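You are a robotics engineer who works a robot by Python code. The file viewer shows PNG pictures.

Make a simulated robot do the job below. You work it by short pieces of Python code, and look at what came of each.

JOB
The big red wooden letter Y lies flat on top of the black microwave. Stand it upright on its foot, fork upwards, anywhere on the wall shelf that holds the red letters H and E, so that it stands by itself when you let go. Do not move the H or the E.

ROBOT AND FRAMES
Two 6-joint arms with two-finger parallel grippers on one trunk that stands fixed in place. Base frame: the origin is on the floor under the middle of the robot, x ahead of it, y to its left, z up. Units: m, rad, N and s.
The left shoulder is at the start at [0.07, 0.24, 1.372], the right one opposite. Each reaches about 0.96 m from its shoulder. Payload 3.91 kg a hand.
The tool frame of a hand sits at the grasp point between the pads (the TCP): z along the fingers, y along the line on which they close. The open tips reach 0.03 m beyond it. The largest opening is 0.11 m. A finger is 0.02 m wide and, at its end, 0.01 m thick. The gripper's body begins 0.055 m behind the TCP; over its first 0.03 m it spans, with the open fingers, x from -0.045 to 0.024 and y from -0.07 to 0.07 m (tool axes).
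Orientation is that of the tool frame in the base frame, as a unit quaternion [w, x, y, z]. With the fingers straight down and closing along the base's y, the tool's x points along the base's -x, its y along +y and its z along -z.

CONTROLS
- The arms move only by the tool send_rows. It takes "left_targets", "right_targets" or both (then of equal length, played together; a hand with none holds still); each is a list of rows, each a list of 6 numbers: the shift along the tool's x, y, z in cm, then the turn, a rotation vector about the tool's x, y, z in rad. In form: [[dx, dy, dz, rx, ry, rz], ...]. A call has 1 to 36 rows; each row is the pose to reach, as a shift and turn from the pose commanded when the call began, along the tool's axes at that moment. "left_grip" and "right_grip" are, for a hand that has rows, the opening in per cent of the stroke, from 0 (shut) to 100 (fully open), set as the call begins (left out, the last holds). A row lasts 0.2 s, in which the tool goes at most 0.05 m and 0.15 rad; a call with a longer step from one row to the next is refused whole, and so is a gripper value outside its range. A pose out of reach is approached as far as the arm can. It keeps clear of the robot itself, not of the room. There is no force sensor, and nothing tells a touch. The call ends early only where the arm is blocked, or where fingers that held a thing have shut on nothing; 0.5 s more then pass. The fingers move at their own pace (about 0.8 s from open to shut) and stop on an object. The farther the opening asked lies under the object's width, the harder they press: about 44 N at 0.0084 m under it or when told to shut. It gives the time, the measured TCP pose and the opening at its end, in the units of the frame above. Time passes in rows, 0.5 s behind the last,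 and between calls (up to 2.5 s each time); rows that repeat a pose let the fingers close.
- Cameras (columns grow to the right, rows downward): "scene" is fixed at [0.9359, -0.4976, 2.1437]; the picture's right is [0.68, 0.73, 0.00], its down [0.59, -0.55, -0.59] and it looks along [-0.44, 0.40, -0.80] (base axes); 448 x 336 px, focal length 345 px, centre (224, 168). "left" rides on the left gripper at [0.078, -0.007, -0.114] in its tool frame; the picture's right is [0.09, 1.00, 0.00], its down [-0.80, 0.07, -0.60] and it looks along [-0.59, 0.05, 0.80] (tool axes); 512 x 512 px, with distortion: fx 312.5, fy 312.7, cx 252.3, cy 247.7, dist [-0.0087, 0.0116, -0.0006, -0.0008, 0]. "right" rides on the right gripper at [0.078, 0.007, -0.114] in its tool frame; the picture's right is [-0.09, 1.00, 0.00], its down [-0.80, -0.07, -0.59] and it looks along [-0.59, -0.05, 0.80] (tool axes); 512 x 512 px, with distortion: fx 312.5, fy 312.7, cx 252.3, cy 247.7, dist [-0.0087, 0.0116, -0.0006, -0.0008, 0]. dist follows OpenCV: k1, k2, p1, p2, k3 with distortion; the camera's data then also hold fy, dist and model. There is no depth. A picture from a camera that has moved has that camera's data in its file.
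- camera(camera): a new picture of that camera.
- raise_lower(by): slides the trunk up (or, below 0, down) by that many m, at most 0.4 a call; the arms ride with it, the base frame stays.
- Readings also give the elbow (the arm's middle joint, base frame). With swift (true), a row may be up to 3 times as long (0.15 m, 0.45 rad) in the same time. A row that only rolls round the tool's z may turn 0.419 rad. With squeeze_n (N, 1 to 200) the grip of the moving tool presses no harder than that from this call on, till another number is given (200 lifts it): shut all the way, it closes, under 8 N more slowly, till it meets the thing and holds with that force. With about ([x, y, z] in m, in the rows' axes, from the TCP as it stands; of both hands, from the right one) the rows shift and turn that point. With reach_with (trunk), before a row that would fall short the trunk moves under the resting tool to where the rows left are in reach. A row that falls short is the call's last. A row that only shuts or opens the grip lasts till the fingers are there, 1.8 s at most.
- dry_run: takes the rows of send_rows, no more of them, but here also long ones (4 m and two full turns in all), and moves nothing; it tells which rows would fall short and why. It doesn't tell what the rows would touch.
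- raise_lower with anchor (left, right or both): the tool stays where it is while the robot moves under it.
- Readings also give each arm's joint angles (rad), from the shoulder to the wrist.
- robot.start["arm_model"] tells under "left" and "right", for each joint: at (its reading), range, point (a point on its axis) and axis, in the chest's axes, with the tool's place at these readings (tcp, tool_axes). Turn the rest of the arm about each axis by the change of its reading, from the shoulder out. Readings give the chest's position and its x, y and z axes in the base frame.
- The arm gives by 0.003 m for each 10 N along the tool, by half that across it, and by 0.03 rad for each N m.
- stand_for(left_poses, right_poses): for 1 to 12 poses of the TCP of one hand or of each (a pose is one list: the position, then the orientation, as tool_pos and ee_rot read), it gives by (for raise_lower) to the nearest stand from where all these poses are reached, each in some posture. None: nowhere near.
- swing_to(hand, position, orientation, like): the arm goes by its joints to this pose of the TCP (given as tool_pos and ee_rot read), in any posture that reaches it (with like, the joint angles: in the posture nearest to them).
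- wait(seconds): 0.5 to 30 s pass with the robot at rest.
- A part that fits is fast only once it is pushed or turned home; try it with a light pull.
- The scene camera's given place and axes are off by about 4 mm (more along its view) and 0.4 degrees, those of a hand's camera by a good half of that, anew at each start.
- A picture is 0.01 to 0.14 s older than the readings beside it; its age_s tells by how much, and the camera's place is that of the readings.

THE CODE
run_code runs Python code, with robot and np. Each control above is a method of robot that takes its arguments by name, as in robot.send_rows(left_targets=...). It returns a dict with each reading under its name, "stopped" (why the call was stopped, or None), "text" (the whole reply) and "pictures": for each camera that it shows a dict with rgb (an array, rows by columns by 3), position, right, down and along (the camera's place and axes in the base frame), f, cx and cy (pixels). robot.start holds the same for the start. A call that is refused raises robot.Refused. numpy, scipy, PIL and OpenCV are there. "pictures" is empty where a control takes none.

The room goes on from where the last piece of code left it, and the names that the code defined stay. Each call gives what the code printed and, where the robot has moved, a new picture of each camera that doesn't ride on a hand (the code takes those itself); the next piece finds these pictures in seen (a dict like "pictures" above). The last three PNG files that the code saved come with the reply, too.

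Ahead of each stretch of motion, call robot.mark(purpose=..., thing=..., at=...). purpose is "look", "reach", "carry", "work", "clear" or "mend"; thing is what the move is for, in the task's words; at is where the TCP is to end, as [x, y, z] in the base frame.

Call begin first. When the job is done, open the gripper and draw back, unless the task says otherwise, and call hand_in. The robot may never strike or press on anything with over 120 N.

Request:
begin()

```text
The code runs in /workdir/runs/start0.
t: 0.0
left_tool_pos: [0.4445, 0.481, 1.4492]
left_ee_rot: [0.001, 0.0, 1.0, -0.001]
left_opening: 0.1098
left_joint angles: [0.016, 2.398, 0.0, 1.777, 2.389, -1.431, 0.14]
left_elbow: [0.0842, 0.5186, 1.6744]
right_tool_pos: [0.3517, -0.5304, 1.4394]
right_ee_rot: [-0.002, 0.0, 1.0, 0.001]
right_opening: 0.1103
right_joint angles: [0.461, 1.925, 0.0, 1.911, 2.054, -1.89, 0.337]
right_elbow: [0.0253, -0.6243, 1.51]
trunk travel left (down, up): [-0.867, 0.073]
chest position: [0.0023, 0.0001, 1.3716]
chest axes: [[1.0, 0.0, -0.0016], [0.0, 1.0, 0.0003], [0.0016, -0.0003, 1.0]]
at 0 s; pictures: scene
```

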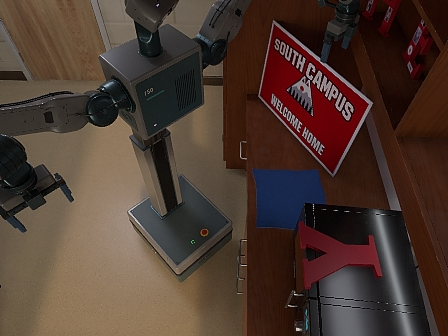

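```python
from PIL import Image
import cv2, pprint
print(robot.start.keys())
pprint.pprint(robot.start['arm_model'])
P={}
for c in ['scene','left','right']:
    r=robot.camera(camera=c)
    p=r['pictures'][c]; P[c]=p
    print(c,{k:v for k,v in p.items() if k!='rgb'})
    im=Image.fromarray(p['rgb'])
    im.resize((im.width*(3 if c=='scene' else 2),im.height*(3 if c=='scene' else 2)),Image.LANCZOS).save(c+'.png')
```

```text
dict_keys(['stopped', 'text', 't', 'left_tool_pos', 'left_ee_rot', 'left_opening', 'left_joint angles', 'left_elbow', 'right_tool_pos', 'right_ee_rot', 'right_opening', 'right_joint angles', 'right_elbow', 'trunk travel left (down, up)', 'chest position', 'chest axes', 'pictures', 'arm_model'])
{'left': {'at': [0.01641, 2.39826, 0.0, 1.77709, 2.3897, -1.43152, 0.14032],
          'axis': [[0.0, -1.0, 0.0003],
                   [0.9998, 0.0, 0.0179],
                   [0.0, 0.0, 0.0],
                   [0.0121, 0.736, -0.6769],
                   [-0.9813, 0.1387, 0.1332],
                   [-0.1399, -0.9902, 0.0],
                   [-0.0056, 0.0008, 1.0]],
          'point': [[0.0679, 0.1663, 0.0007],
                    [0.0679, 0.2405, 0.0007],
                    [0.0662, 0.3237, 0.0912],
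                    [0.0825, 0.518, 0.3028],
                    [0.1993, 0.5153, 0.3019],
                    [0.4396, 0.4813, 0.2693],
                    [0.4399, 0.4813, 0.2143]],
          'range': [[-1.15192, 2.96706],
                    [-0.40143, 2.56563],
                    [0.0, 0.0],
                    [0.03491, 2.51327],
                    [-2.86234, 2.86234],
                    [-2.00713, 2.00713],
                    [-3.00197, 3.00197]],
          'slides': [False, False, False, False, False, False, False],
          'tcp': [0.4406, 0.4812, 0.0793],
          'tool_axes': [[-1.0, 0.0001, -0.0056],
                        [0.0001, 1.0, -0.0008],
                        [0.0056, -0.0008, -1.0]]},
 'right': {'at': [0.46007, 1.9244, 0.0, 1.91148, 2.05355, -1.89089, 0.3365],
           'axis': [[0.0, -1.0, 0.0003],
                    [-0.8953, -0.0001, -0.4455],
                    [0.0, 0.0, 0.0],
                    [-0.4179, 0.3465, 0.8398],
                    [0.8954, 0.3136, 0.3162],
                    [0.3302, -0.9439, 0.001],
                    [0.0019, -0.0004, -1.0]],
           'point': [[0.0679, -0.1653, 0.0008],
                     [0.0679, -0.2395, 0.0009],
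                     [0.0489, -0.3549, 0.039],
                     [0.0225, -0.6241, 0.137],
                     [0.1287, -0.6057, 0.1823],
                     [0.3479, -0.5289, 0.2597],
                     [0.348, -0.5289, 0.2047]],
           'range': [[-1.15192, 2.96706],
                     [-0.40143, 2.56563],
                     [0.0, 0.0],
                     [0.03491, 2.51327],
                     [-2.86234, 2.86234],
                     [-2.00713, 2.00713],
                     [-3.00197, 3.00197]],
           'slides': [False, False, False, False, False, False, False],
           'tcp': [0.3483, -0.529, 0.0697],
           'tool_axes': [[-1.0, 0.0, -0.0019],
                         [0.0, 1.0, -0.0004],
                         [0.0019, -0.0004, -1.0]]}}
scene {'position': array([ 0.9359, -0.4976,  2.1437]), 'right': array([0.6794, 0.7338, 0.    ]), 'down': array([ 0.5899, -0.5461, -0.5948]), 'along': array([-0.4365,  0.4041, -0.8039]), 'f': 345.2, 'cx': 224.0, 'cy': 168.0, 'age_s': 0.013}
left {'position': array([0.3664, 0.4734, 1.563 ]), 'right': array([-0.0877,  0.9961, -0.0019]), 'down': array([0.7988, 0.0716, 0.5974]), 'along': array([ 0.5952,  0.0509, -0.8019]), 'f': 312.5, 'cx': 252.3, 'cy': 247.7, 'fy': 312.7, 'dist': array([-0.0087,  0.0116, -0.0006, -0.0008,  0.    ]), 'model': 'radial', 'age_s': 0.025}
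right {'position': array([ 0.2744, -0.5254,  1.5533]), 'right': array([ 8.750e-02,  9.961e-01, -2.000e-04]), 'down': array([ 0.8019, -0.0703,  0.5933]), 'along': array([ 0.591 , -0.0521, -0.8049]), 'f': 312.5, 'cx': 252.3, 'cy': 247.7, 'fy': 312.7, 'dist': array([-0.0087,  0.0116, -0.0006, -0.0008,  0.    ]), 'model': 'radial', 'age_s': 0.021}
at 0 s; pictures: scene.png, left.png, right.png
```

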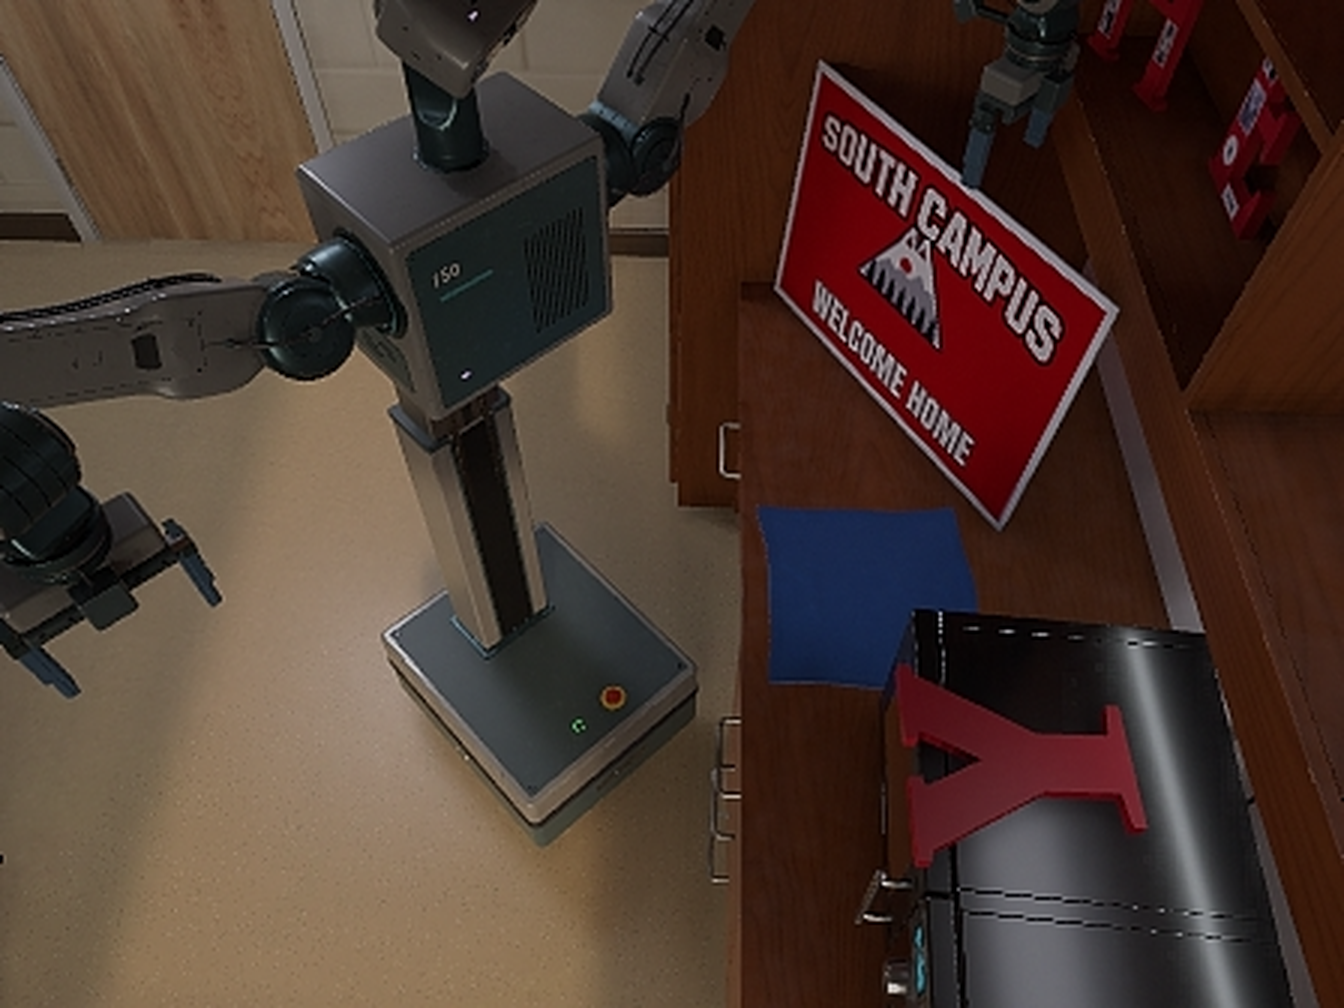

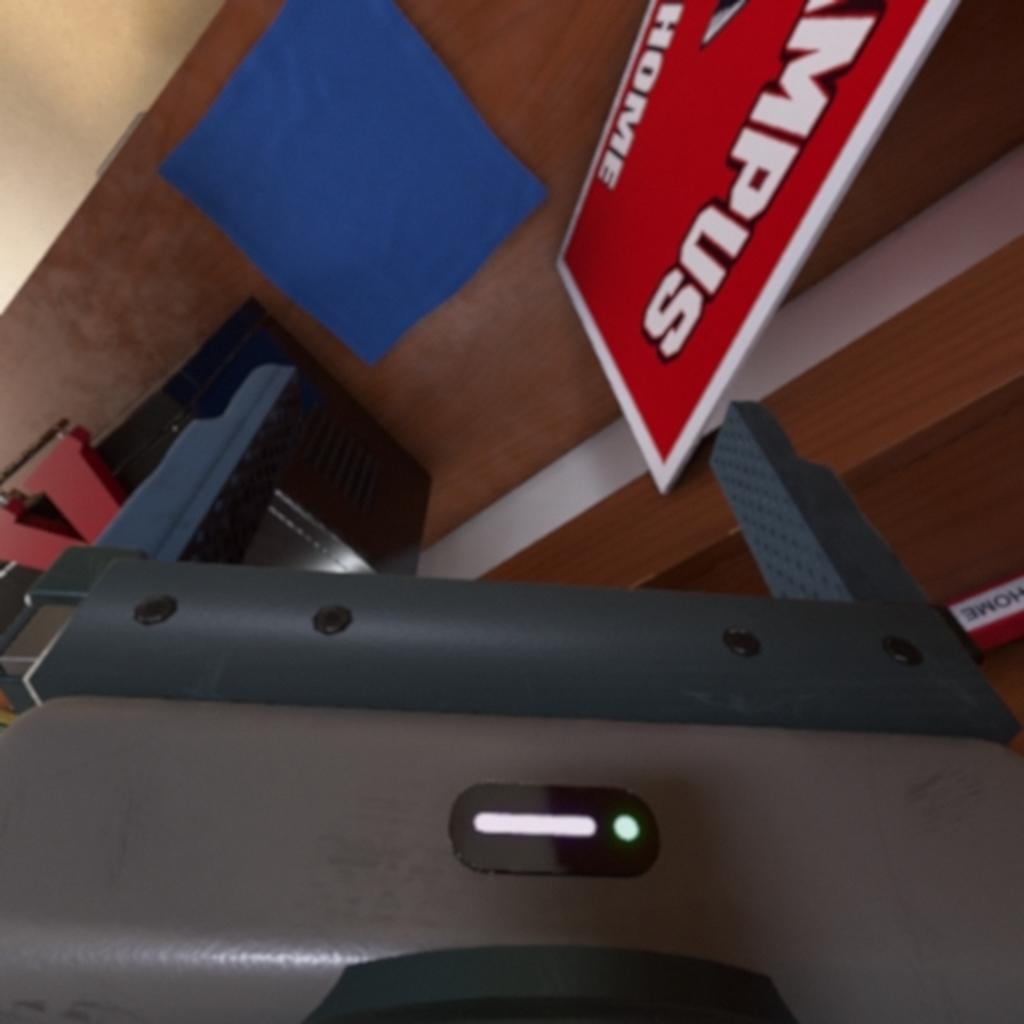

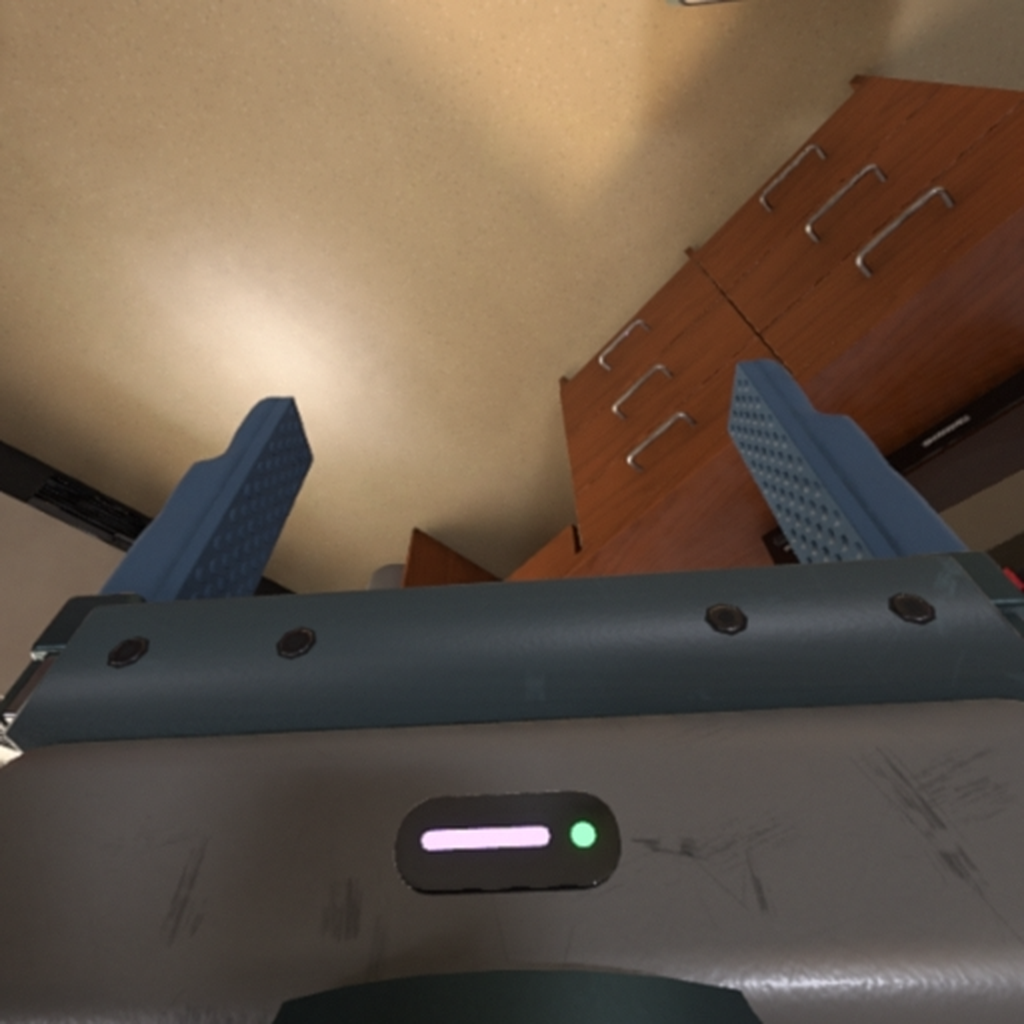

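```python
from scipy.spatial.transform import Rotation as Rot
def ray(p,uv):
    u,v=uv
    if 'dist' in p:
        K=np.array([[p['f'],0,p['cx']],[0,p['fy'],p['cy']],[0,0,1]])
        x,y=cv2.undistortPoints(np.array([[[u,v]]],float),K,np.array(p['dist']))[0,0]
    else:
        x,y=(u-p['cx'])/p['f'],(v-p['cy'])/p['f']
    d=np.array(p['along'])+x*np.array(p['right'])+y*np.array(p['down'])
    return np.array(p['position']),d/np.linalg.norm(d)
def proj(p,X):
    d=np.array(X)-p['position']
    x,y,z=d@p['right'],d@p['down'],d@p['along']
    x,y=x/z,y/z
    if 'dist' in p:
        k1,k2,p1,p2,k3=p['dist']; r2=x*x+y*y
        s=1+k1*r2+k2*r2*r2
        x,y=x*s+2*p1*x*y+p2*(r2+2*x*x),y*s+p1*(r2+2*y*y)+2*p2*x*y
    return np.array([p['cx']+p['f']*x,p['cy']+p.get('fy',p['f'])*y])
def tri(*obs):
    A=np.zeros((3,3));b=np.zeros(3);R=[]
    for p,uv in obs:
        o,d=ray(p,uv);M=np.eye(3)-np.outer(d,d);A+=M;b+=M@o;R.append((o,M))
    X=np.linalg.solve(A,b)
    return X,[float(np.linalg.norm(M@(X-o))) for o,M in R]
def onz(p,uv,z):
    o,d=ray(p,uv);return o+d*(z-o[2])/d[2]
def crop(p,x0,y0,x1,y1,s,name,gamma=1.0,step=10):
    im=p['rgb'][y0:y1,x0:x1].astype(float)/255
    im=(im**gamma*255).astype(np.uint8)
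    im=cv2.resize(im,None,fx=s,fy=s,interpolation=cv2.INTER_CUBIC)
    im=np.ascontiguousarray(im)
    for x in range((x0+step-1)//step*step,x1,step):
        X=int((x-x0+.5)*s); cv2.line(im,(X,0),(X,8),(0,255,0),1); cv2.putText(im,str(x),(X-10,20),0,.35,(0,255,0),1)
    for y in range((y0+step-1)//step*step,y1,step):
        Y=int((y-y0+.5)*s); cv2.line(im,(0,Y),(8,Y),(0,255,0),1); cv2.putText(im,str(y),(10,Y+4),0,.35,(0,255,0),1)
    Image.fromarray(im).save(name)
np.set_printoptions(precision=4,suppress=True)
S0,L0,R0=P['scene'],P['left'],P['right']
s=lambda x,y:(x/3-.33,y/3-.33); l=lambda x,y:(x/2-.25,y/2-.25)
for n,a,b in [('cloth1',(770,683),(160,172)),('cloth2',(951,510),(548,191)),('signbot',(1000,530),(559,263)),('signtop',(1118,312),(665,492)),('Ytip',(900,665),(80,428)),('mw corner',(917,610),(265,480))]:
    print(n,tri((S0,s(*a)),(L0,l(*b))))
crop(S0,280,190,420,310,8,'a.png',0.7)
crop(S0,320,0,448,150,7,'b.png',0.55)
crop(L0,0,130,230,330,5,'c.png',0.6)
```

```text
cloth1 (array([0.5273, 0.0834, 0.7614]), [0.006247637091934862, 0.006247637091934869])
cloth2 (array([0.5087, 0.5325, 0.76  ]), [0.005089270044799612, 0.005089270044799272])
signbot (array([0.5888, 0.5564, 0.7636]), [0.0047504606657183075, 0.00475046066571841])
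signtop (array([0.6   , 0.5972, 1.2252]), [0.004859005375954163, 0.004859005375953887])
Ytip (array([0.6998, 0.0935, 1.0481]), [0.005290556784148154, 0.005290556784148176])
mw corner (array([0.7002, 0.2219, 1.04  ]), [0.0646339990039876, 0.06463399900398759])
at 0 s; pictures: a.png, b.png, c.png
```

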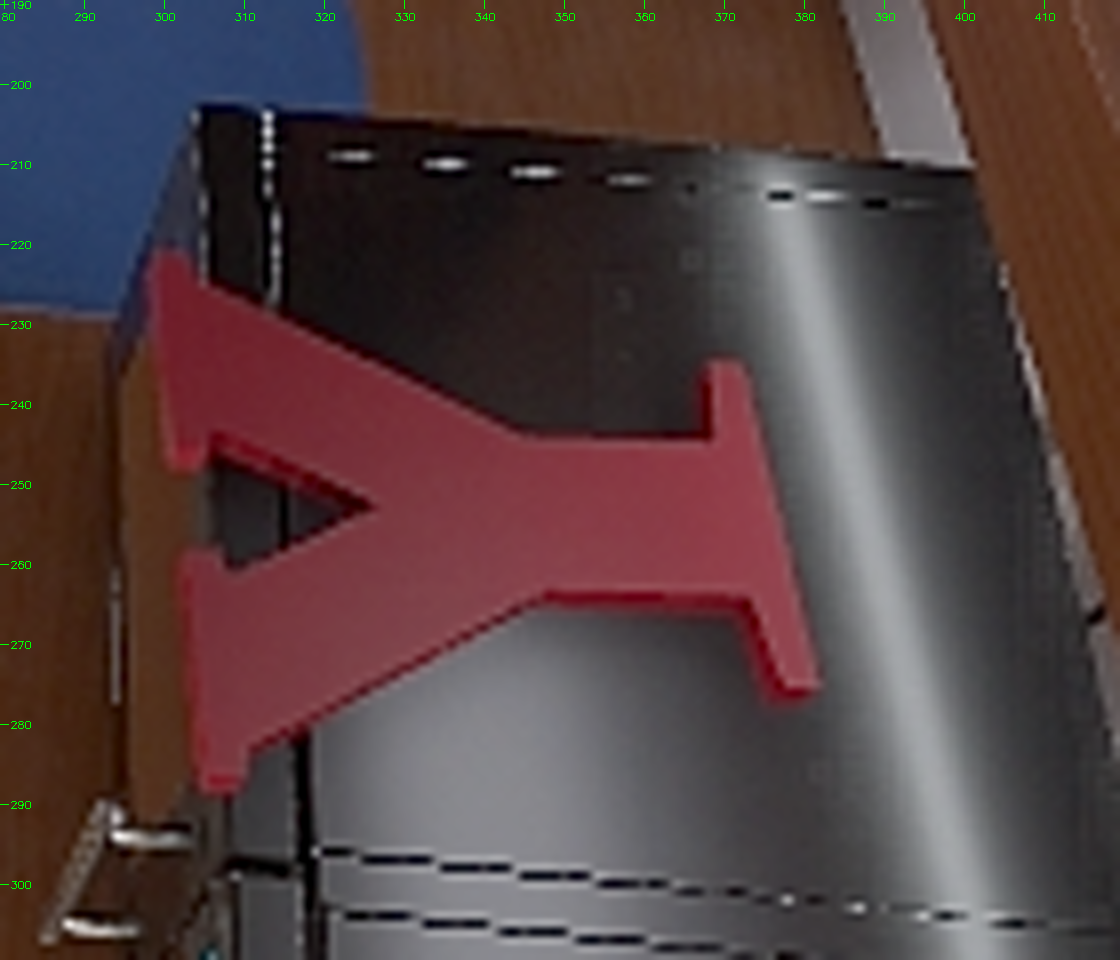

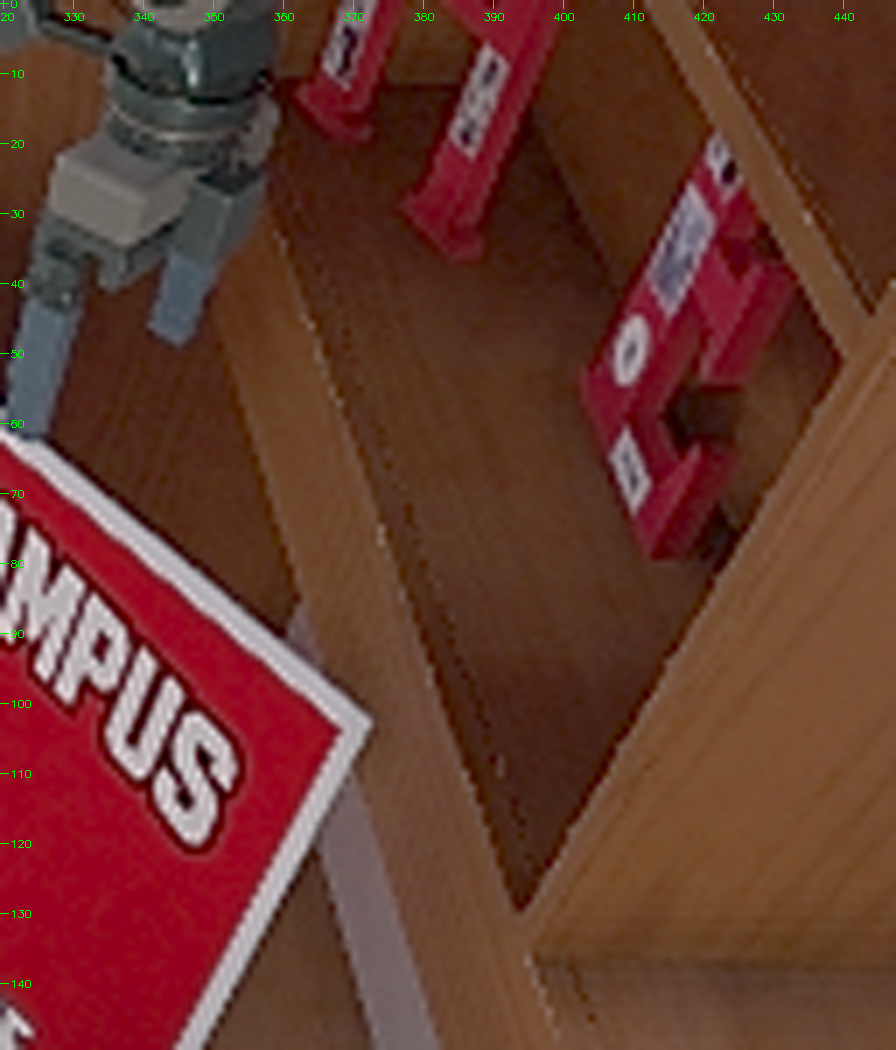

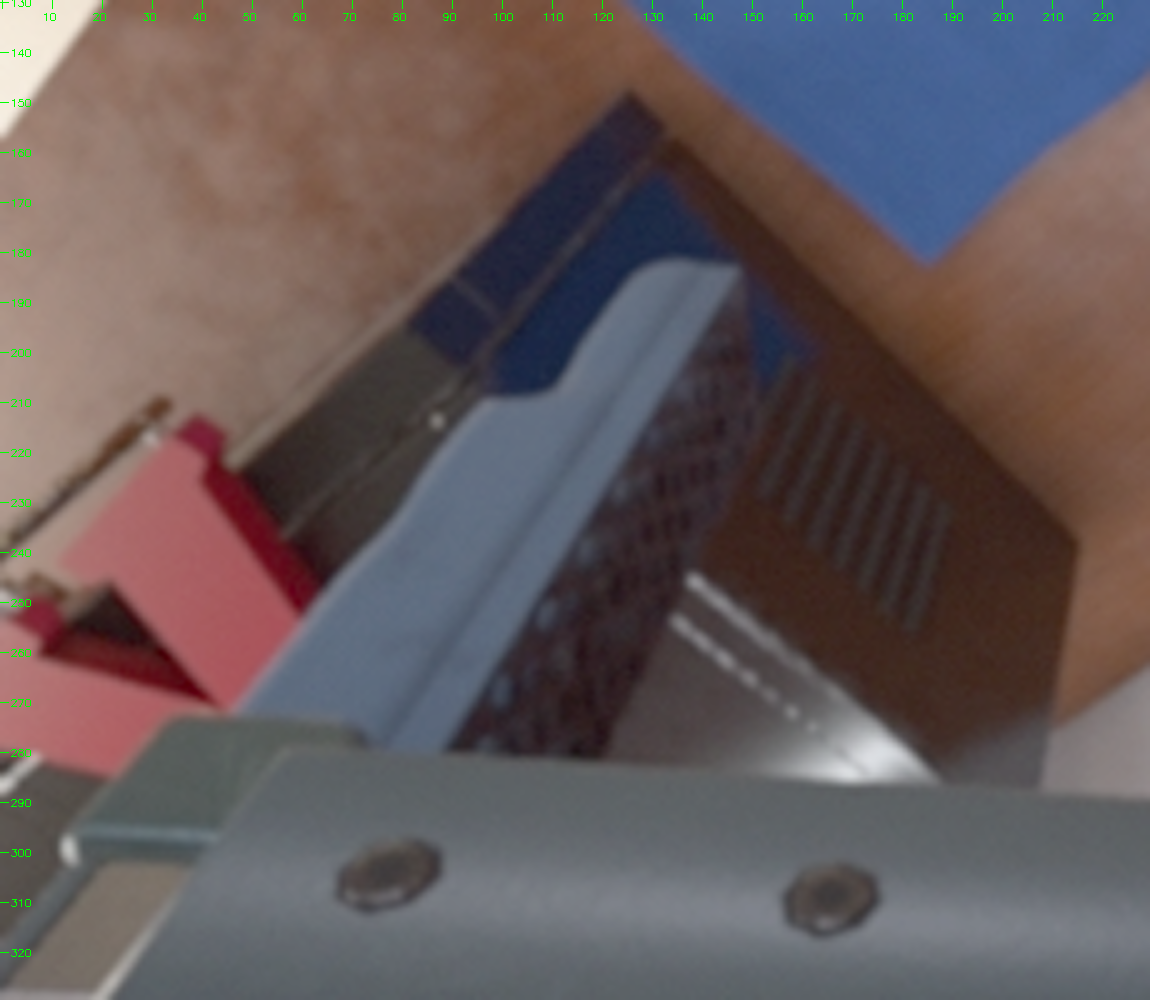

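```python
for n,a,b in [('tip',(298.5,221),(34,217)),('tipin',(301.7,247),(11,243)),('notch',(306,243.5),(22,246)),('crotch',(326.5,252.5),(44,271)),('n2',(307.5,261),(8,260.5))]:
    print(n,tri((S0,a),(L0,b)))
# counter edge
a=onz(S0,s(740,290),.76);b=onz(S0,s(741,1000),.76);print(a,b,(a-b)/np.linalg.norm(a-b))
a=onz(L0,l(222,0),.76);b=onz(L0,l(0,315),.76);print(a,b,(a-b)/np.linalg.norm(a-b))
Yp=[(298.5,221),(303,221),(303.5,224),(345,244),(368.5,244.5),(367.5,234.5),(372,234.5),(382,275.5),(377,275.5),(373.5,264),(347.5,263.3),(310,282),(310,286.5),(305,286.5),(302.5,258.5),(307,258.5),(307.5,261),(326.5,252.5),(306,243.5),(306,247),(301.7,247)]
U=np.array([0.6794,0.7338,0]);V=np.array([-.7338,.6794,0])
for q in Yp:
    X=onz(S0,q,1.06);print(q,X)
crop(L0,300,150,512,350,5,'c.png',0.55)
crop(S0,330,100,448,336,4,'b.png',0.55)
```

```text
tip (array([0.6998, 0.0872, 1.0583]), [0.007050905470077909, 0.00705090547007785])
tipin (array([0.7688, 0.0204, 1.056 ]), [0.006090144887900458, 0.006090144887900647])
notch (array([0.7717, 0.0408, 1.058 ]), [0.007311406467951048, 0.0073114064679512605])
crotch (array([0.837 , 0.065 , 1.0581]), [0.005981215426089025, 0.005981215426089195])
n2 (array([ 0.8141, -0.0027,  1.0565]), [0.007591913799718626, 0.007591913799718735])
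[-0.1114  0.6513  0.76  ] [ 0.7961 -0.2544  0.76  ] [-0.7078  0.7064  0.    ]
[0.3685 0.1864 0.76  ] [ 0.726  -0.1648  0.76  ] [-0.7135  0.7007  0.    ]
(298.5, 221) [0.6946 0.0818 1.06  ]
(303, 221) [0.7054 0.0934 1.06  ]
(303.5, 224) [0.714  0.0855 1.06  ]
(345, 244) [0.8565 0.1296 1.06  ]
(368.5, 244.5) [0.9111 0.186  1.06  ]
(367.5, 234.5) [0.8882 0.215  1.06  ]
(372, 234.5) [0.8986 0.2263 1.06  ]
(382, 275.5) [0.9996 0.1268 1.06  ]
(377, 275.5) [0.9888 0.1151 1.06  ]
(373.5, 264) [0.9603 0.1397 1.06  ]
(347.5, 263.3) [0.9017 0.0799 1.06  ]
(310, 282) [ 0.8574 -0.0571  1.06  ]
(310, 286.5) [ 0.8663 -0.0682  1.06  ]
(305, 286.5) [ 0.8557 -0.0796  1.06  ]
(302.5, 258.5) [ 0.7921 -0.0146  1.06  ]
(307, 258.5) [ 0.8021 -0.0038  1.06  ]
(307.5, 261) [ 0.8086 -0.0093  1.06  ]
(326.5, 252.5) [0.8328 0.0597 1.06  ]
(306, 243.5) [0.7664 0.0349 1.06  ]
(306, 247) [0.7744 0.0251 1.06  ]
(301.7, 247) [0.7646 0.0146 1.06  ]
at 0 s; pictures: c.png, b.png
```

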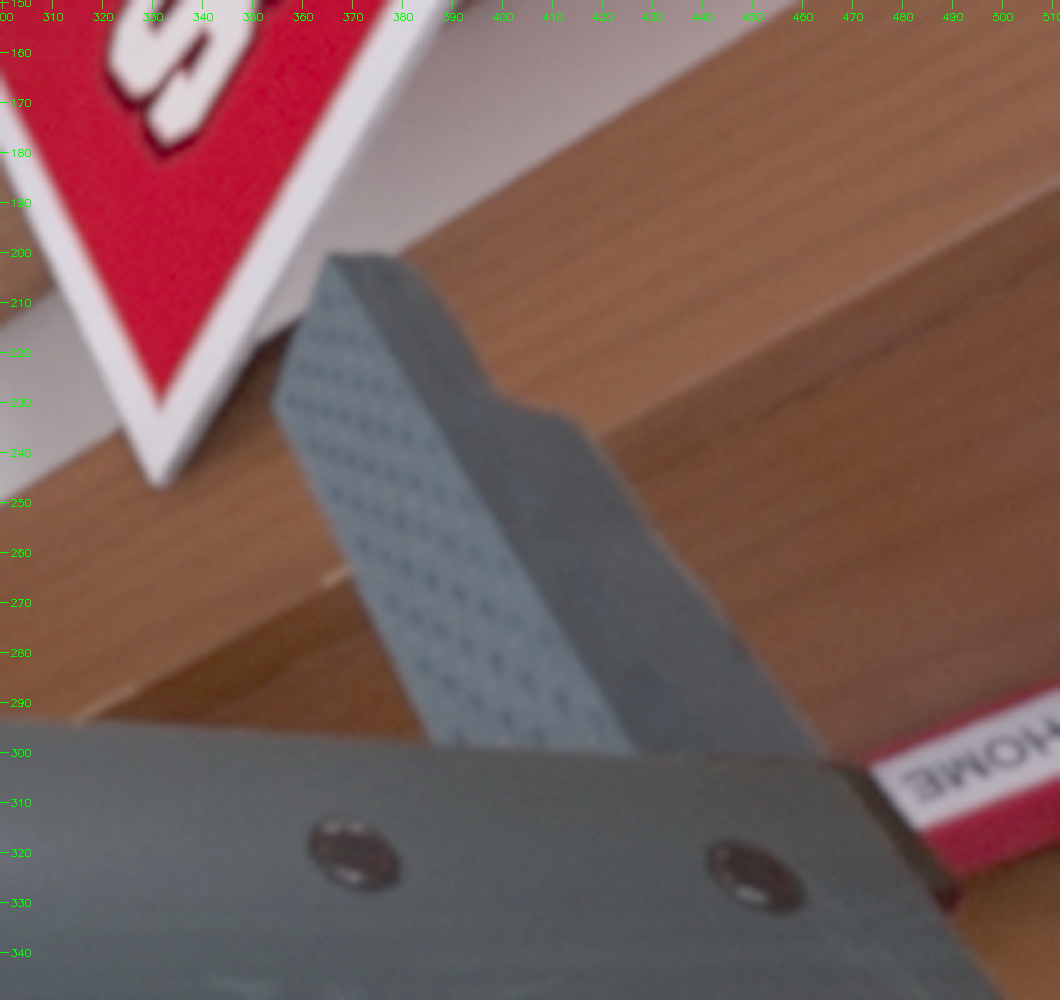

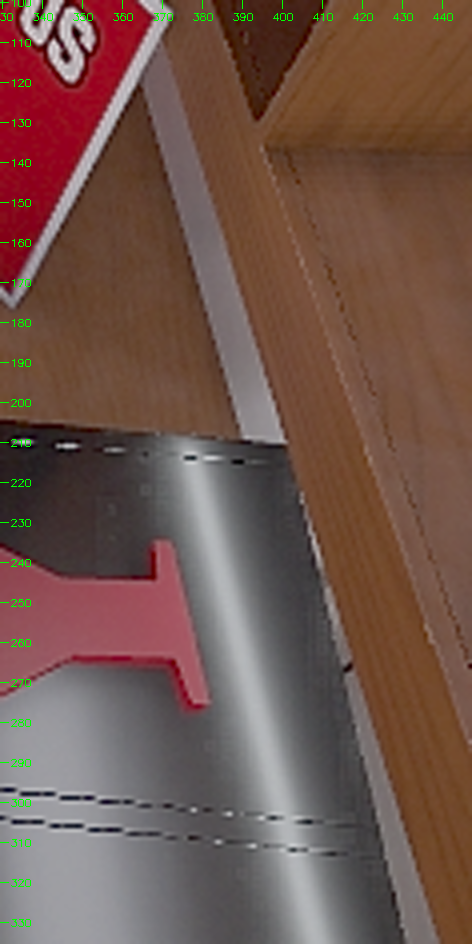

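```python
U=np.array([1,1,0])/2**.5;V=np.array([-1,1,0])/2**.5;Z=np.array([0,0,1.])
F=np.array([U,V,Z])  # base->furn
f=lambda X:F@np.array(X); fb=lambda X:F.T@np.array(X)
def lineV(o1,o2):
    (a,d),(b,e)=ray(*o1),ray(*o2)
    a,d,b,e=f(a),f(d),f(b),f(e)
    t=np.linalg.solve(np.array([[d[0],-e[0]],[d[2],-e[2]]]),[b[0]-a[0],b[2]-a[2]])
    return a+t[0]*d,b+t[1]*e
def onu(p,uv,u):
    o,d=ray(p,uv);o,d=f(o),f(d);return o+d*(u-o[0])/d[0]
def onv(p,uv,v):
    o,d=ray(p,uv);o,d=f(o),f(d);return o+d*(v-o[1])/d[1]
print('cams',f(S0['position']),f(L0['position']))
print('rail top front',lineV((S0,(374,76)),(L0,(366,265))),lineV((S0,(395,136)),(L0,(480,203))))
print('rail bot',lineV((S0,(362,85)),(L0,(380,200))),lineV((S0,(401,210)),(L0,(460,150))))
print('rail back',lineV((S0,(383,91)),(L0,(480,217))))
for n,a,b in [('HOME sticker end',(411,73),(473,303)),('signtop',(372.5,103),(331.5,247)),('divider',(394,130),(325,287))]:
    X,e=tri((S0,a),(L0,b));print(n,f(X),e)
print('Y',[f(onz(S0,q,1.058)).round(3)[:2].tolist() for q in Yp])
for k in ['left_tool_pos','right_tool_pos','left_elbow','right_elbow']: print(k,f(robot.start[k]))
print(f([.07,.24,1.372]),f([.07,-.24,1.372]))
```

```text
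cams [ 0.3099 -1.0136  2.1437] [0.5938 0.0757 1.563 ]
rail top front (array([0.8273, 0.0456, 1.3153]), array([0.8273, 0.0325, 1.3153])) (array([ 0.8322, -0.248 ,  1.3103]), array([0.8322, 0.1464, 1.3103]))
rail bot (array([0.7937, 0.0386, 1.2776]), array([0.7937, 0.078 , 1.2776])) (array([ 0.8139, -0.486 ,  1.2484]), array([0.8139, 0.1668, 1.2484]))
rail back (array([ 0.8385, -0.042 ,  1.3195]), array([0.8385, 0.1394, 1.3195]))
HOME sticker end [0.9901 0.1013 1.2913] [0.0010784394623615736, 0.0010784394623612721]
signtop [ 0.8452 -0.0029  1.2292] [0.004421886977861075, 0.0044218869778609865]
divider [ 0.9456 -0.0714  1.1657] [0.01626215895986703, 0.016262158959866917]
Y [[0.549, -0.432], [0.565, -0.432], [0.566, -0.443], [0.698, -0.513], [0.777, -0.512], [0.781, -0.475], [0.796, -0.474], [0.797, -0.616], [0.782, -0.617], [0.779, -0.579], [0.695, -0.58], [0.566, -0.646], [0.565, -0.66], [0.549, -0.661], [0.55, -0.57], [0.565, -0.569], [0.566, -0.578], [0.632, -0.546], [0.567, -0.516], [0.566, -0.529], [0.551, -0.529]]
left_tool_pos [0.6544 0.0258 1.4492]
right_tool_pos [-0.1264 -0.6237  1.4394]
left_elbow [0.4262 0.3072 1.6744]
right_elbow [-0.4236 -0.4593  1.51  ]
[0.2192 0.1202 1.372 ] [-0.1202 -0.2192  1.372 ]
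at 0 s; pictures: none, as the robot has not moved
```

```python
from scipy.optimize import least_squares
M=robot.start['arm_model']['left']
q0=np.array(M['at']);AX=np.array(M['axis']);PT=np.array(M['point']);RG=np.array(M['range'])
chest=np.array(robot.start['chest position']);CA=np.array(robot.start['chest axes']).T
J=[0,1,3,4,5,6]
def fk(q,ch=None,full=False):
    ch=chest if ch is None else ch
    R=np.eye(3);t=np.zeros(3);pts=[]
    for i in J:
        pts.append(ch+CA@(R@PT[i]+t))
        Ri=Rot.from_rotvec(AX[i]/np.linalg.norm(AX[i])*(q[i]-q0[i])).as_matrix()
        t=t+R@(PT[i]-Ri@PT[i]);R=R@Ri
    p=ch+CA@(R@np.array(M['tcp'])+t);Rt=CA@R@np.array(M['tool_axes']).T
    return (p,Rt,pts) if full else (p,Rt)
def q2R(q): return Rot.from_quat([q[1],q[2],q[3],q[0]]).as_matrix()
def R2q(R):
    x,y,z,w=Rot.from_matrix(R).as_quat();return [w,x,y,z]
def ik(p,R,qi,ch=None):
    def res(x):
        q=np.zeros(7);q[J]=x;a,B=fk(q,ch)
        return np.r_[a-p,0.3*Rot.from_matrix(B@R.T).as_rotvec()]
    r=least_squares(res,np.clip(np.array(qi)[J],RG[J,0]+1e-3,RG[J,1]-1e-3),bounds=(RG[J,0],RG[J,1]))
    q=np.zeros(7);q[J]=r.x;return q,np.linalg.norm(r.fun)
print(fk(q0))
def Rf(x,z):
    x=fb(x);z=fb(z);z=z/np.linalg.norm(z);x=x-z*(x@z);x/=np.linalg.norm(x);return np.array([x,np.cross(z,x),z]).T
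Rg=Rf([-.9,.44,0],[0,0,-1])
for z in [1.25,1.15,1.065]:
    q,e=ik(fb([.612,-.501,z]),Rg,q0);print(z,q,e,[f(x).round(2) for x in fk(q,full=True)[2][2:5:2]])
qg=q
print('stem',ik(fb([.715,-.546,1.065]),Rf([-1,0,0],[0,0,-1]),q0))
Rp=Rf([0,-.44,.9],[1,0,0])
rng=np.random.default_rng(0)
def allik(p,R,ch=None):
    out=[]
    for i in range(30):
        q,e=ik(p,R,rng.uniform(RG[:,0],RG[:,1]),ch)
        if e<1e-4 and not any(np.allclose(q,o,atol=.02) for o in out): out.append(q)
    return out
print('grasp',allik(fb([.612,-.501,1.065]),Rg))
for u in [.75,.92]:
    for q in allik(fb([u,-.08,1.46]),Rp): print(u,q,f(fk(q,full=True)[2][2]))
print(robot.stand_for(left_poses=[list(fb([.612,-.501,1.065]))+R2q(Rg),list(fb([.92,-.08,1.46]))+R2q(Rp)])['text'])
for uv in [(394,130),(395,136),(440,51),(444,45),(412,0),(417,0),(358,28)]: print(uv,onu(S0,uv,.86))
for uv in [(402.5,54),(412,79),(417,79),(377,29),(384,37),(388,36.5),(361,13),(393,12),(407,42)]: print(uv,f(onz(S0,uv,1.263)))
```

```text
(array([0.443 , 0.4813, 1.4503]), array([[-1.    ,  0.0001,  0.004 ],
       [ 0.0001,  1.    , -0.0005],
       [-0.004 , -0.0005, -1.    ]]))
1.25 [-0.5092  2.5656  0.      1.967   2.8623 -0.3364  0.2105] 0.3713263410399661 [array([0.51, 0.15, 1.66]), array([ 0.64, -0.07,  1.41])]
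1.15 [-0.6536  2.5656  0.      1.9716  2.8623 -0.214   0.1706] 0.37312933490598454 [array([0.54, 0.12, 1.63]), array([ 0.64, -0.07,  1.35])]
1.065 [-0.7765  2.5656  0.      1.9627  2.8623 -0.118   0.1371] 0.3819527933634832 [array([0.56, 0.1 , 1.6 ]), array([ 0.63, -0.07,  1.29])]
stem (array([-0.8147,  2.5656,  0.    ,  1.8007,  2.8623, -0.1695,  0.5596]), np.float64(0.4195705905701267))
grasp [array([ 1.1055, -0.2297,  0.    ,  0.6333, -0.1041, -1.7483,  0.5183])]
0.75 [ 0.7844  0.4434  0.      2.148   2.7032  1.5631 -0.109 ] [0.5391 0.05   1.1243]
0.92 [0.9018 0.5725 0.     1.6421 2.8186 1.1843 0.0301] [0.5767 0.0777 1.1742]
by: None
(394, 130) [ 0.86   -0.1849  1.2717]
(395, 136) [ 0.86   -0.2072  1.2659]
(440, 51) [ 0.86   -0.1858  1.5839]
(444, 45) [ 0.86   -0.1878  1.6036]
(412, 0) [0.86   0.0798 1.5847]
(417, 0) [0.86   0.05   1.6003]
(358, 28) [0.86   0.4459 1.2655]
(402.5, 54) [1.011  0.2615 1.263 ]
(412, 79) [1.0049 0.0998 1.263 ]
(417, 79) [1.0245 0.1005 1.263 ]
(377, 29) [0.9458 0.4452 1.263 ]
(384, 37) [0.9626 0.3833 1.263 ]
(388, 36.5) [0.9812 0.3878 1.263 ]
(361, 13) [0.9002 0.5783 1.263 ]
(393, 12) [1.0544 0.5931 1.263 ]
(407, 42) [1.0537 0.3491 1.263 ]
at 0 s; pictures: scene
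```

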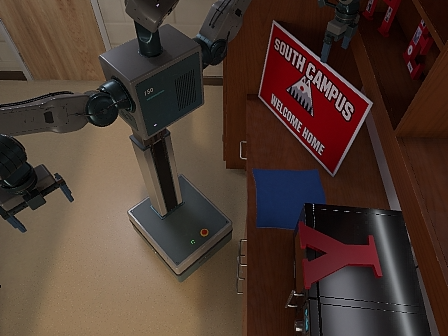

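```python
def sf(p,R,hand='left'):
    return robot.stand_for(**{hand+'_poses':[[float(x) for x in list(fb(p))+R2q(R)]]})['text']
RgB=Rf([.9,-.44,0],[0,0,-1]);RpB=Rf([0,.44,-.9],[1,0,0])
for n,p,R in [('gA',[.612,-.501,1.065],Rg),('gB',[.612,-.501,1.065],RgB),('gA hi',[.612,-.501,1.15],Rg),('gB hi',[.612,-.501,1.15],RgB),('pA',[.92,-.08,1.46],Rp),('pB',[.92,-.08,1.46],RpB),('pB pre',[.75,-.08,1.48],RpB)]:
    print(n,sf(p,R),allik(fb(p),R))
```

```text
gA by: None [array([ 1.1055, -0.2297,  0.    ,  0.6333, -0.1041, -1.7483,  0.5183])]
gB by: None [array([ 1.105 , -0.2298,  0.    ,  0.6343, -0.1043, -1.7489, -2.6234])]
gA hi by: None [array([ 1.1844, -0.2353,  0.    ,  0.713 , -0.0933, -1.9056,  0.5185])]
gB hi by: None [array([ 1.1839, -0.2354,  0.    ,  0.7139, -0.0935, -1.9061, -2.6231])]
pA by: 0.0 [array([0.9018, 0.5725, 0.    , 1.6421, 2.8186, 1.1843, 0.0301])]
pB by: 0.0 [array([ 0.9022,  0.5723,  0.    ,  1.6418, -0.3231, -1.1842,  0.0297])]
pB pre by: 0.0 [array([ 0.8414,  0.4337,  0.    ,  2.1329, -0.4337, -1.5853, -0.1477]), array([0.8413, 0.4338, 0.    , 2.1331, 2.7079, 1.5855, 2.994 ])]
at 0 s; pictures: scene
```

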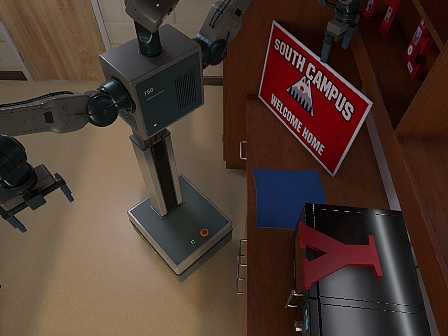

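```python
cur={'p':np.array(robot.start['left_tool_pos']),'R':q2R(robot.start['left_ee_rot'])}
def row(p,R,c=None):
    c=c or cur
    return [float(x) for x in np.r_[100*c['R'].T@(p-c['p']),Rot.from_matrix(c['R'].T@R).as_rotvec()]]
r=robot.dry_run(left_targets=[row(fb([.612,-.501,1.065]),Rg)]);print(r['text'])
for v in [-.3,-.35,-.4,-.44,-.47,-.49]:
    print(v,sf([.612,v,1.065],Rg),allik(fb([.612,v,1.065]),Rg))
d=np.array([.9,-.44,0]);d/=np.linalg.norm(d)
for th in [10,20,30,40,50]:
    t=np.radians(th);R=Rf(-d,d*np.sin(t)-Z*np.cos(t))
    print(th,sf([.612,-.501,1.065],R),allik(fb([.612,-.501,1.065]),R))
```

```text
left hand would fall short: row 1 (row 1: joint 2 at its end (1 is at the shoulder); short by 0.567 m and 0.279 rad; another posture of the arm reaches the last pose; with reach_with the robot looks for a place from which the rows are in reach)
-0.3 by: None []
-0.35 by: None []
-0.4 by: None []
-0.44 by: 0.0 [array([ 0.9223, -0.1933,  0.    ,  1.0067, -0.1247, -1.9353,  0.4408])]
-0.47 by: 0.0 [array([ 1.0004, -0.213 ,  0.    ,  0.8474, -0.1194, -1.8561,  0.477 ])]
-0.49 by: -0.1 [array([ 1.0639, -0.2242,  0.    ,  0.718 , -0.111 , -1.7912,  0.5031])]
10 by: -0.1 [array([ 0.985 , -0.2646,  0.    ,  0.857 , -0.237 , -1.7018,  0.4923])]
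20 by: -0.1 [array([ 0.8851, -0.3017,  0.    ,  1.0159, -0.3657, -1.6069,  0.4662]), array([ 0.885 , -0.3017,  0.    ,  1.0162,  2.7759,  1.6071, -2.6753])]
30 by: -0.1 [array([ 0.7939, -0.3391,  0.    ,  1.1347,  2.653 ,  1.4765, -2.6933]), array([ 0.794 , -0.3391,  0.    ,  1.1345, -0.4886, -1.4763,  0.4483])]
40 by: -0.2 [array([ 0.709 , -0.3739,  0.    ,  1.2202, -0.6061, -1.3167,  0.4462])]
50 by: -0.4 []
at 0 s; pictures: scene
```

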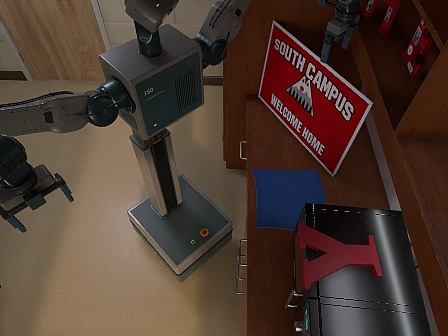

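```python
# letter frame: origin at foot centre, mid thickness; a=width (+V when lying), h=up toward fork, n= out of top face
RY0=np.array([V,-U,np.cross(V,-U)]).T; print(RY0[:,2])
oY0=fb([.797,-.546,1.046])
def placeR(yaw):
    n=Rot.from_rotvec(Z*yaw).apply(-U);return np.array([np.cross(Z,n),Z,n]).T
pg=fb([.614,-.502,1.066])
for th in [0,10,20]:
    t=np.radians(th);R=Rf(-d,d*np.sin(t)-Z*np.cos(t))
    Rrel=RY0.T@R;prel=RY0.T@(pg-oY0)
    for dz in [-.1,0,.07]:
        for yaw in [-15,0,15]:
            RYp=placeR(np.radians(yaw));o=fb([.93,-.04,1.265])
            RG[6]=[-4,4]
            q,e=ik(o+RYp@prel,RYp@Rrel,[.9,.57,0,1.64,-.32,-1.18,3.0],chest+[0,0,dz])
            RG[6]=[-3.002,3.002]
            print(th,dz,yaw,q[J].round(2),round(e,4))
t=np.radians(10);R=Rf(-d,d*np.sin(t)-Z*np.cos(t))
qh,e=ik(pg-0.12*R[:,2],R,[1.1,-.23,0,.63,-.1,-1.75,.52]);print(qh,e)
for a in np.linspace(0,1,11):
    p,Rt,pts=fk(q0+a*(qh-q0),full=True);print(round(a,1),f(p).round(3),f(Rt[:,2]).round(2),f(pts[2]).round(2),f(pts[4]).round(2))
```

```text
[ 0. -0.  1.]
0 -0.1 -15 [ 1.05  0.68  1.67  0.08 -1.22  2.98] 0.0
0 -0.1 0 [ 1.11  0.52  1.59 -0.32 -1.27  3.02] 0.0
0 -0.1 15 [ 1.17  0.4   1.44 -0.7  -1.28  3.12] 0.0
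0 0 -15 [ 0.78  0.74  1.76  0.05 -1.09  3.17] 0.0
0 0 0 [ 0.87  0.56  1.68 -0.34 -1.2   3.19] 0.0
0 0 15 [ 0.95  0.43  1.53 -0.71 -1.25  3.26] 0.0
0 0.07 -15 [ 0.61  0.76  1.78 -0.02 -0.99  3.3 ] 0.0
0 0.07 0 [ 0.72  0.57  1.7  -0.39 -1.12  3.31] 0.0
0 0.07 15 [ 0.82  0.44  1.55 -0.74 -1.21  3.38] 0.0
10 -0.1 -15 [ 1.14  0.61  1.62  0.   -1.42  2.92] 0.0
10 -0.1 0 [ 1.19  0.47  1.52 -0.39 -1.44  2.98] 0.0
10 -0.1 15 [ 1.26  0.36  1.36 -0.75 -1.43  3.11] 0.0
10 0 -15 [ 0.88  0.68  1.73  0.02 -1.32  3.09] 0.0
10 0 0 [ 0.96  0.51  1.63 -0.37 -1.38  3.13] 0.0
10 0 15 [ 1.04  0.4   1.46 -0.72 -1.41  3.23] 0.0
10 0.07 -15 [ 0.71  0.71  1.76 -0.01 -1.22  3.21] 0.0
10 0.07 0 [ 0.8   0.53  1.66 -0.38 -1.31  3.24] 0.0
10 0.07 15 [ 0.9   0.41  1.5  -0.72 -1.37  3.33] 0.0
20 -0.1 -15 [ 1.23  0.54  1.55 -0.1  -1.59  2.87] 0.0
20 -0.1 0 [ 1.28  0.42  1.43 -0.46 -1.58  2.96] 0.0
20 -0.1 15 [ 1.35  0.34  1.24 -0.79 -1.57  3.11] 0.0
20 0 -15 [ 0.98  0.61  1.67 -0.04 -1.51  3.02] 0.0
20 0 0 [ 1.05  0.47  1.55 -0.41 -1.54  3.09] 0.0
20 0 15 [ 1.13  0.37  1.37 -0.74 -1.56  3.21] 0.0
20 0.07 -15 [ 0.8   0.64  1.72 -0.03 -1.42  3.13] 0.0
20 0.07 0 [ 0.89  0.49  1.6  -0.4  -1.49  3.19] 0.0
20 0.07 15 [ 0.99  0.38  1.42 -0.72 -1.53  3.3 ] 0.0
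[ 1.0757 -0.2952  0.      1.0217 -0.2533 -1.9555  0.4677] 1.1754275802789405e-10
0.0 [0.654 0.027 1.45 ] [ 0. -0. -1.] [0.43 0.31 1.67] [0.65 0.03 1.64]
0.1 [0.717 0.082 1.432] [ 0.1  -0.1  -0.99] [0.46 0.37 1.59] [0.7  0.1  1.62]
0.2 [0.774 0.122 1.388] [ 0.17 -0.17 -0.97] [0.49 0.4  1.49] [0.74 0.15 1.57]
0.3 [0.821 0.135 1.324] [ 0.22 -0.23 -0.95] [0.52 0.4  1.39] [0.78 0.18 1.5 ]
0.4 [0.856 0.115 1.25 ] [ 0.23 -0.25 -0.94] [0.54 0.36 1.29] [0.81 0.16 1.43]
0.5 [0.875 0.058 1.178] [ 0.21 -0.27 -0.94] [0.56 0.29 1.21] [0.84 0.11 1.36]
0.6 [ 0.872 -0.033  1.121] [ 0.17 -0.26 -0.95] [0.56 0.19 1.15] [0.84 0.02 1.3 ]
0.7 [ 0.843 -0.148  1.09 ] [ 0.12 -0.24 -0.96] [0.55 0.08 1.13] [ 0.82 -0.1   1.27]
0.8 [ 0.788 -0.274  1.09 ] [ 0.09 -0.19 -0.98] [ 0.51 -0.03  1.13] [ 0.77 -0.24  1.28]
0.9 [ 0.704 -0.393  1.123] [ 0.09 -0.14 -0.99] [ 0.46 -0.13  1.16] [ 0.69 -0.37  1.31]
1.0 [ 0.595 -0.493  1.184] [ 0.16 -0.08 -0.98] [ 0.39 -0.21  1.2 ] [ 0.57 -0.48  1.37]
at 0 s; pictures: none, as the robot has not moved
```

```python
sg=[f(onz(S0,s(775,288),.76)),f(onz(S0,s(1000,530),.76)),f(onz(S0,s(1118,312),1.228)),f(onz(S0,s(820,62),1.228))];print(np.array(sg))
print('wardrobe foot',f(onz(S0,s(680,505),0)),f(onz(S0,s(670,480),0.1)))
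print('mw',f(onz(S0,(304.5,202.5),1.035)),f(onz(S0,(307.5,297),1.035)))
def box(X,lo,hi):
    lo,hi=np.array(lo),np.array(hi);q=np.maximum(lo-X,X-hi)
    return np.linalg.norm(np.maximum(q,0),axis=1)+np.minimum(q.max(1),0)
e1=sg[0]-sg[1];sw=np.linalg.norm(e1);e1/=sw;e2=sg[2]-sg[1];e2-=e1*(e1@e2);sh=np.linalg.norm(e2);e2/=sh;SE=np.array([e1,e2,np.cross(e1,e2)])
def sdf(Xb):
    X=Xb@F.T
    return {'counter':box(X,[.38,-2,0],[1.2,.6,.76]),'ward':box(X,[.3,.54,0],[1.2,1.5,2.3]),
     'sign':box((X-sg[1])@SE.T,[0,0,-.01],[sw,sh,.01]),'mw':box(X,[.565,-.9,.7],[.95,-.34,1.035]),
     'rail':box(X,[.855,-2,1.16],[1.2,.6,1.265]),'div':box(X,[.855,-.21,1.2],[1.2,-.183,2.2]),'upper':box(X,[.855,-2,1.583],[1.2,.6,2.2]),
     'E':box(X,[.99,.095,1.2],[1.04,.27,1.52])}
HP=np.array([[x,y,z] for x in(-.045,.024) for y in(-.075,.075) for z in(-.055,-.09)]+[[0,y,z] for y in(-.065,.065) for z in (.03,-.02)]+[[.078,-.007,-.114]])
HR=np.r_[np.zeros(8),np.ones(4)*.008,.03]
def body(q,ch=None):
    p,R,pts=fk(q,ch,True)
    X=[pts[1]+(pts[2]-pts[1])*a for a in(.5,.75,1)]+[pts[2]+(pts[4]-pts[2])*a for a in(.25,.5,.75,1)]+[pts[5]]
    return np.vstack([X,p+HP@R.T]),np.r_[[.07]*3,[.055]*4,.045,HR],p,R
def clear(qs,ch=None):
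    out={}
    for q in qs:
        X,r,_,_=body(q,ch)
        for k,v in sdf(X).items(): out[k]=round(min(out.get(k,9),float((v-r).min())),3)
    return out
for pm,pit,yw in [([.62,-.12,1.36],35,-15),([.62,-.12,1.40],40,-15),([.60,-.10,1.38],45,-10),([.64,-.15,1.38],40,0),([.64,-.10,1.38],40,-15)]:
    t=np.radians(pit);dd=np.array([np.cos(np.radians(yw)),np.sin(np.radians(yw)),0]);R=Rf(-dd,dd*np.sin(t)-Z*np.cos(t))
    qm,e=ik(fb(pm),R,[1,.3,0,2,-.3,-1.8,.3]);print(pm,pit,qm[J].round(2),round(e,4),clear([q0+a*(qm-q0) for a in np.linspace(0,1,21)]),f(fb(pm)+R@HP[-1]))
```

```text
[[ 0.4505  0.5477  0.76  ]
 [ 0.806  -0.0208  0.76  ]
 [ 0.8394 -0.0087  1.228 ]
 [ 0.4861  0.5587  1.228 ]]
wardrobe foot [0.2669 0.5721 0.    ] [0.2412 0.5748 0.1   ]
mw [ 0.5837 -0.3419  1.035 ] [ 0.5588 -0.6857  1.035 ]
[0.62, -0.12, 1.36] 35 [ 0.66  0.93  2.31  0.92 -2.01  0.98] 0.1 {'counter': 0.36, 'ward': 0.063, 'sign': -0.01, 'mw': 0.341, 'rail': 0.135, 'div': 0.219, 'upper': 0.124, 'E': 0.247} [ 0.4933 -0.0933  1.4086]
[0.62, -0.12, 1.4] 40 [ 0.83 -0.25  2.26 -0.96 -2.01 -0.22] 0.1167 {'counter': 0.245, 'ward': 0.067, 'sign': -0.011, 'mw': 0.206, 'rail': 0.009, 'div': 0.114, 'upper': 0.119, 'E': 0.15} [ 0.4897 -0.0923  1.4372]
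[0.6, -0.1, 1.38] 45 [ 0.79 -0.28  2.37 -1.04 -2.01 -0.25] 0.0887 {'counter': 0.234, 'ward': 0.068, 'sign': -0.01, 'mw': 0.215, 'rail': 0.02, 'div': 0.129, 'upper': 0.121, 'E': 0.161} [ 0.4651 -0.0833  1.4055]
[0.64, -0.15, 1.38] 40 [ 0.85 -0.18  2.1  -0.96 -2.01  0.04] 0.0854 {'counter': 0.254, 'ward': 0.066, 'sign': -0.01, 'mw': 0.198, 'rail': -0.012, 'div': 0.08, 'upper': 0.115, 'E': 0.126} [ 0.507  -0.157   1.4172]
[0.64, -0.1, 1.38] 40 [ 0.7   0.95  2.29  0.85 -2.01  0.91] 0.0833 {'counter': 0.372, 'ward': 0.061, 'sign': -0.01, 'mw': 0.363, 'rail': 0.125, 'div': 0.202, 'upper': 0.124, 'E': 0.244} [ 0.5097 -0.0723  1.4172]
at 0 s; pictures: none, as the robot has not moved
```

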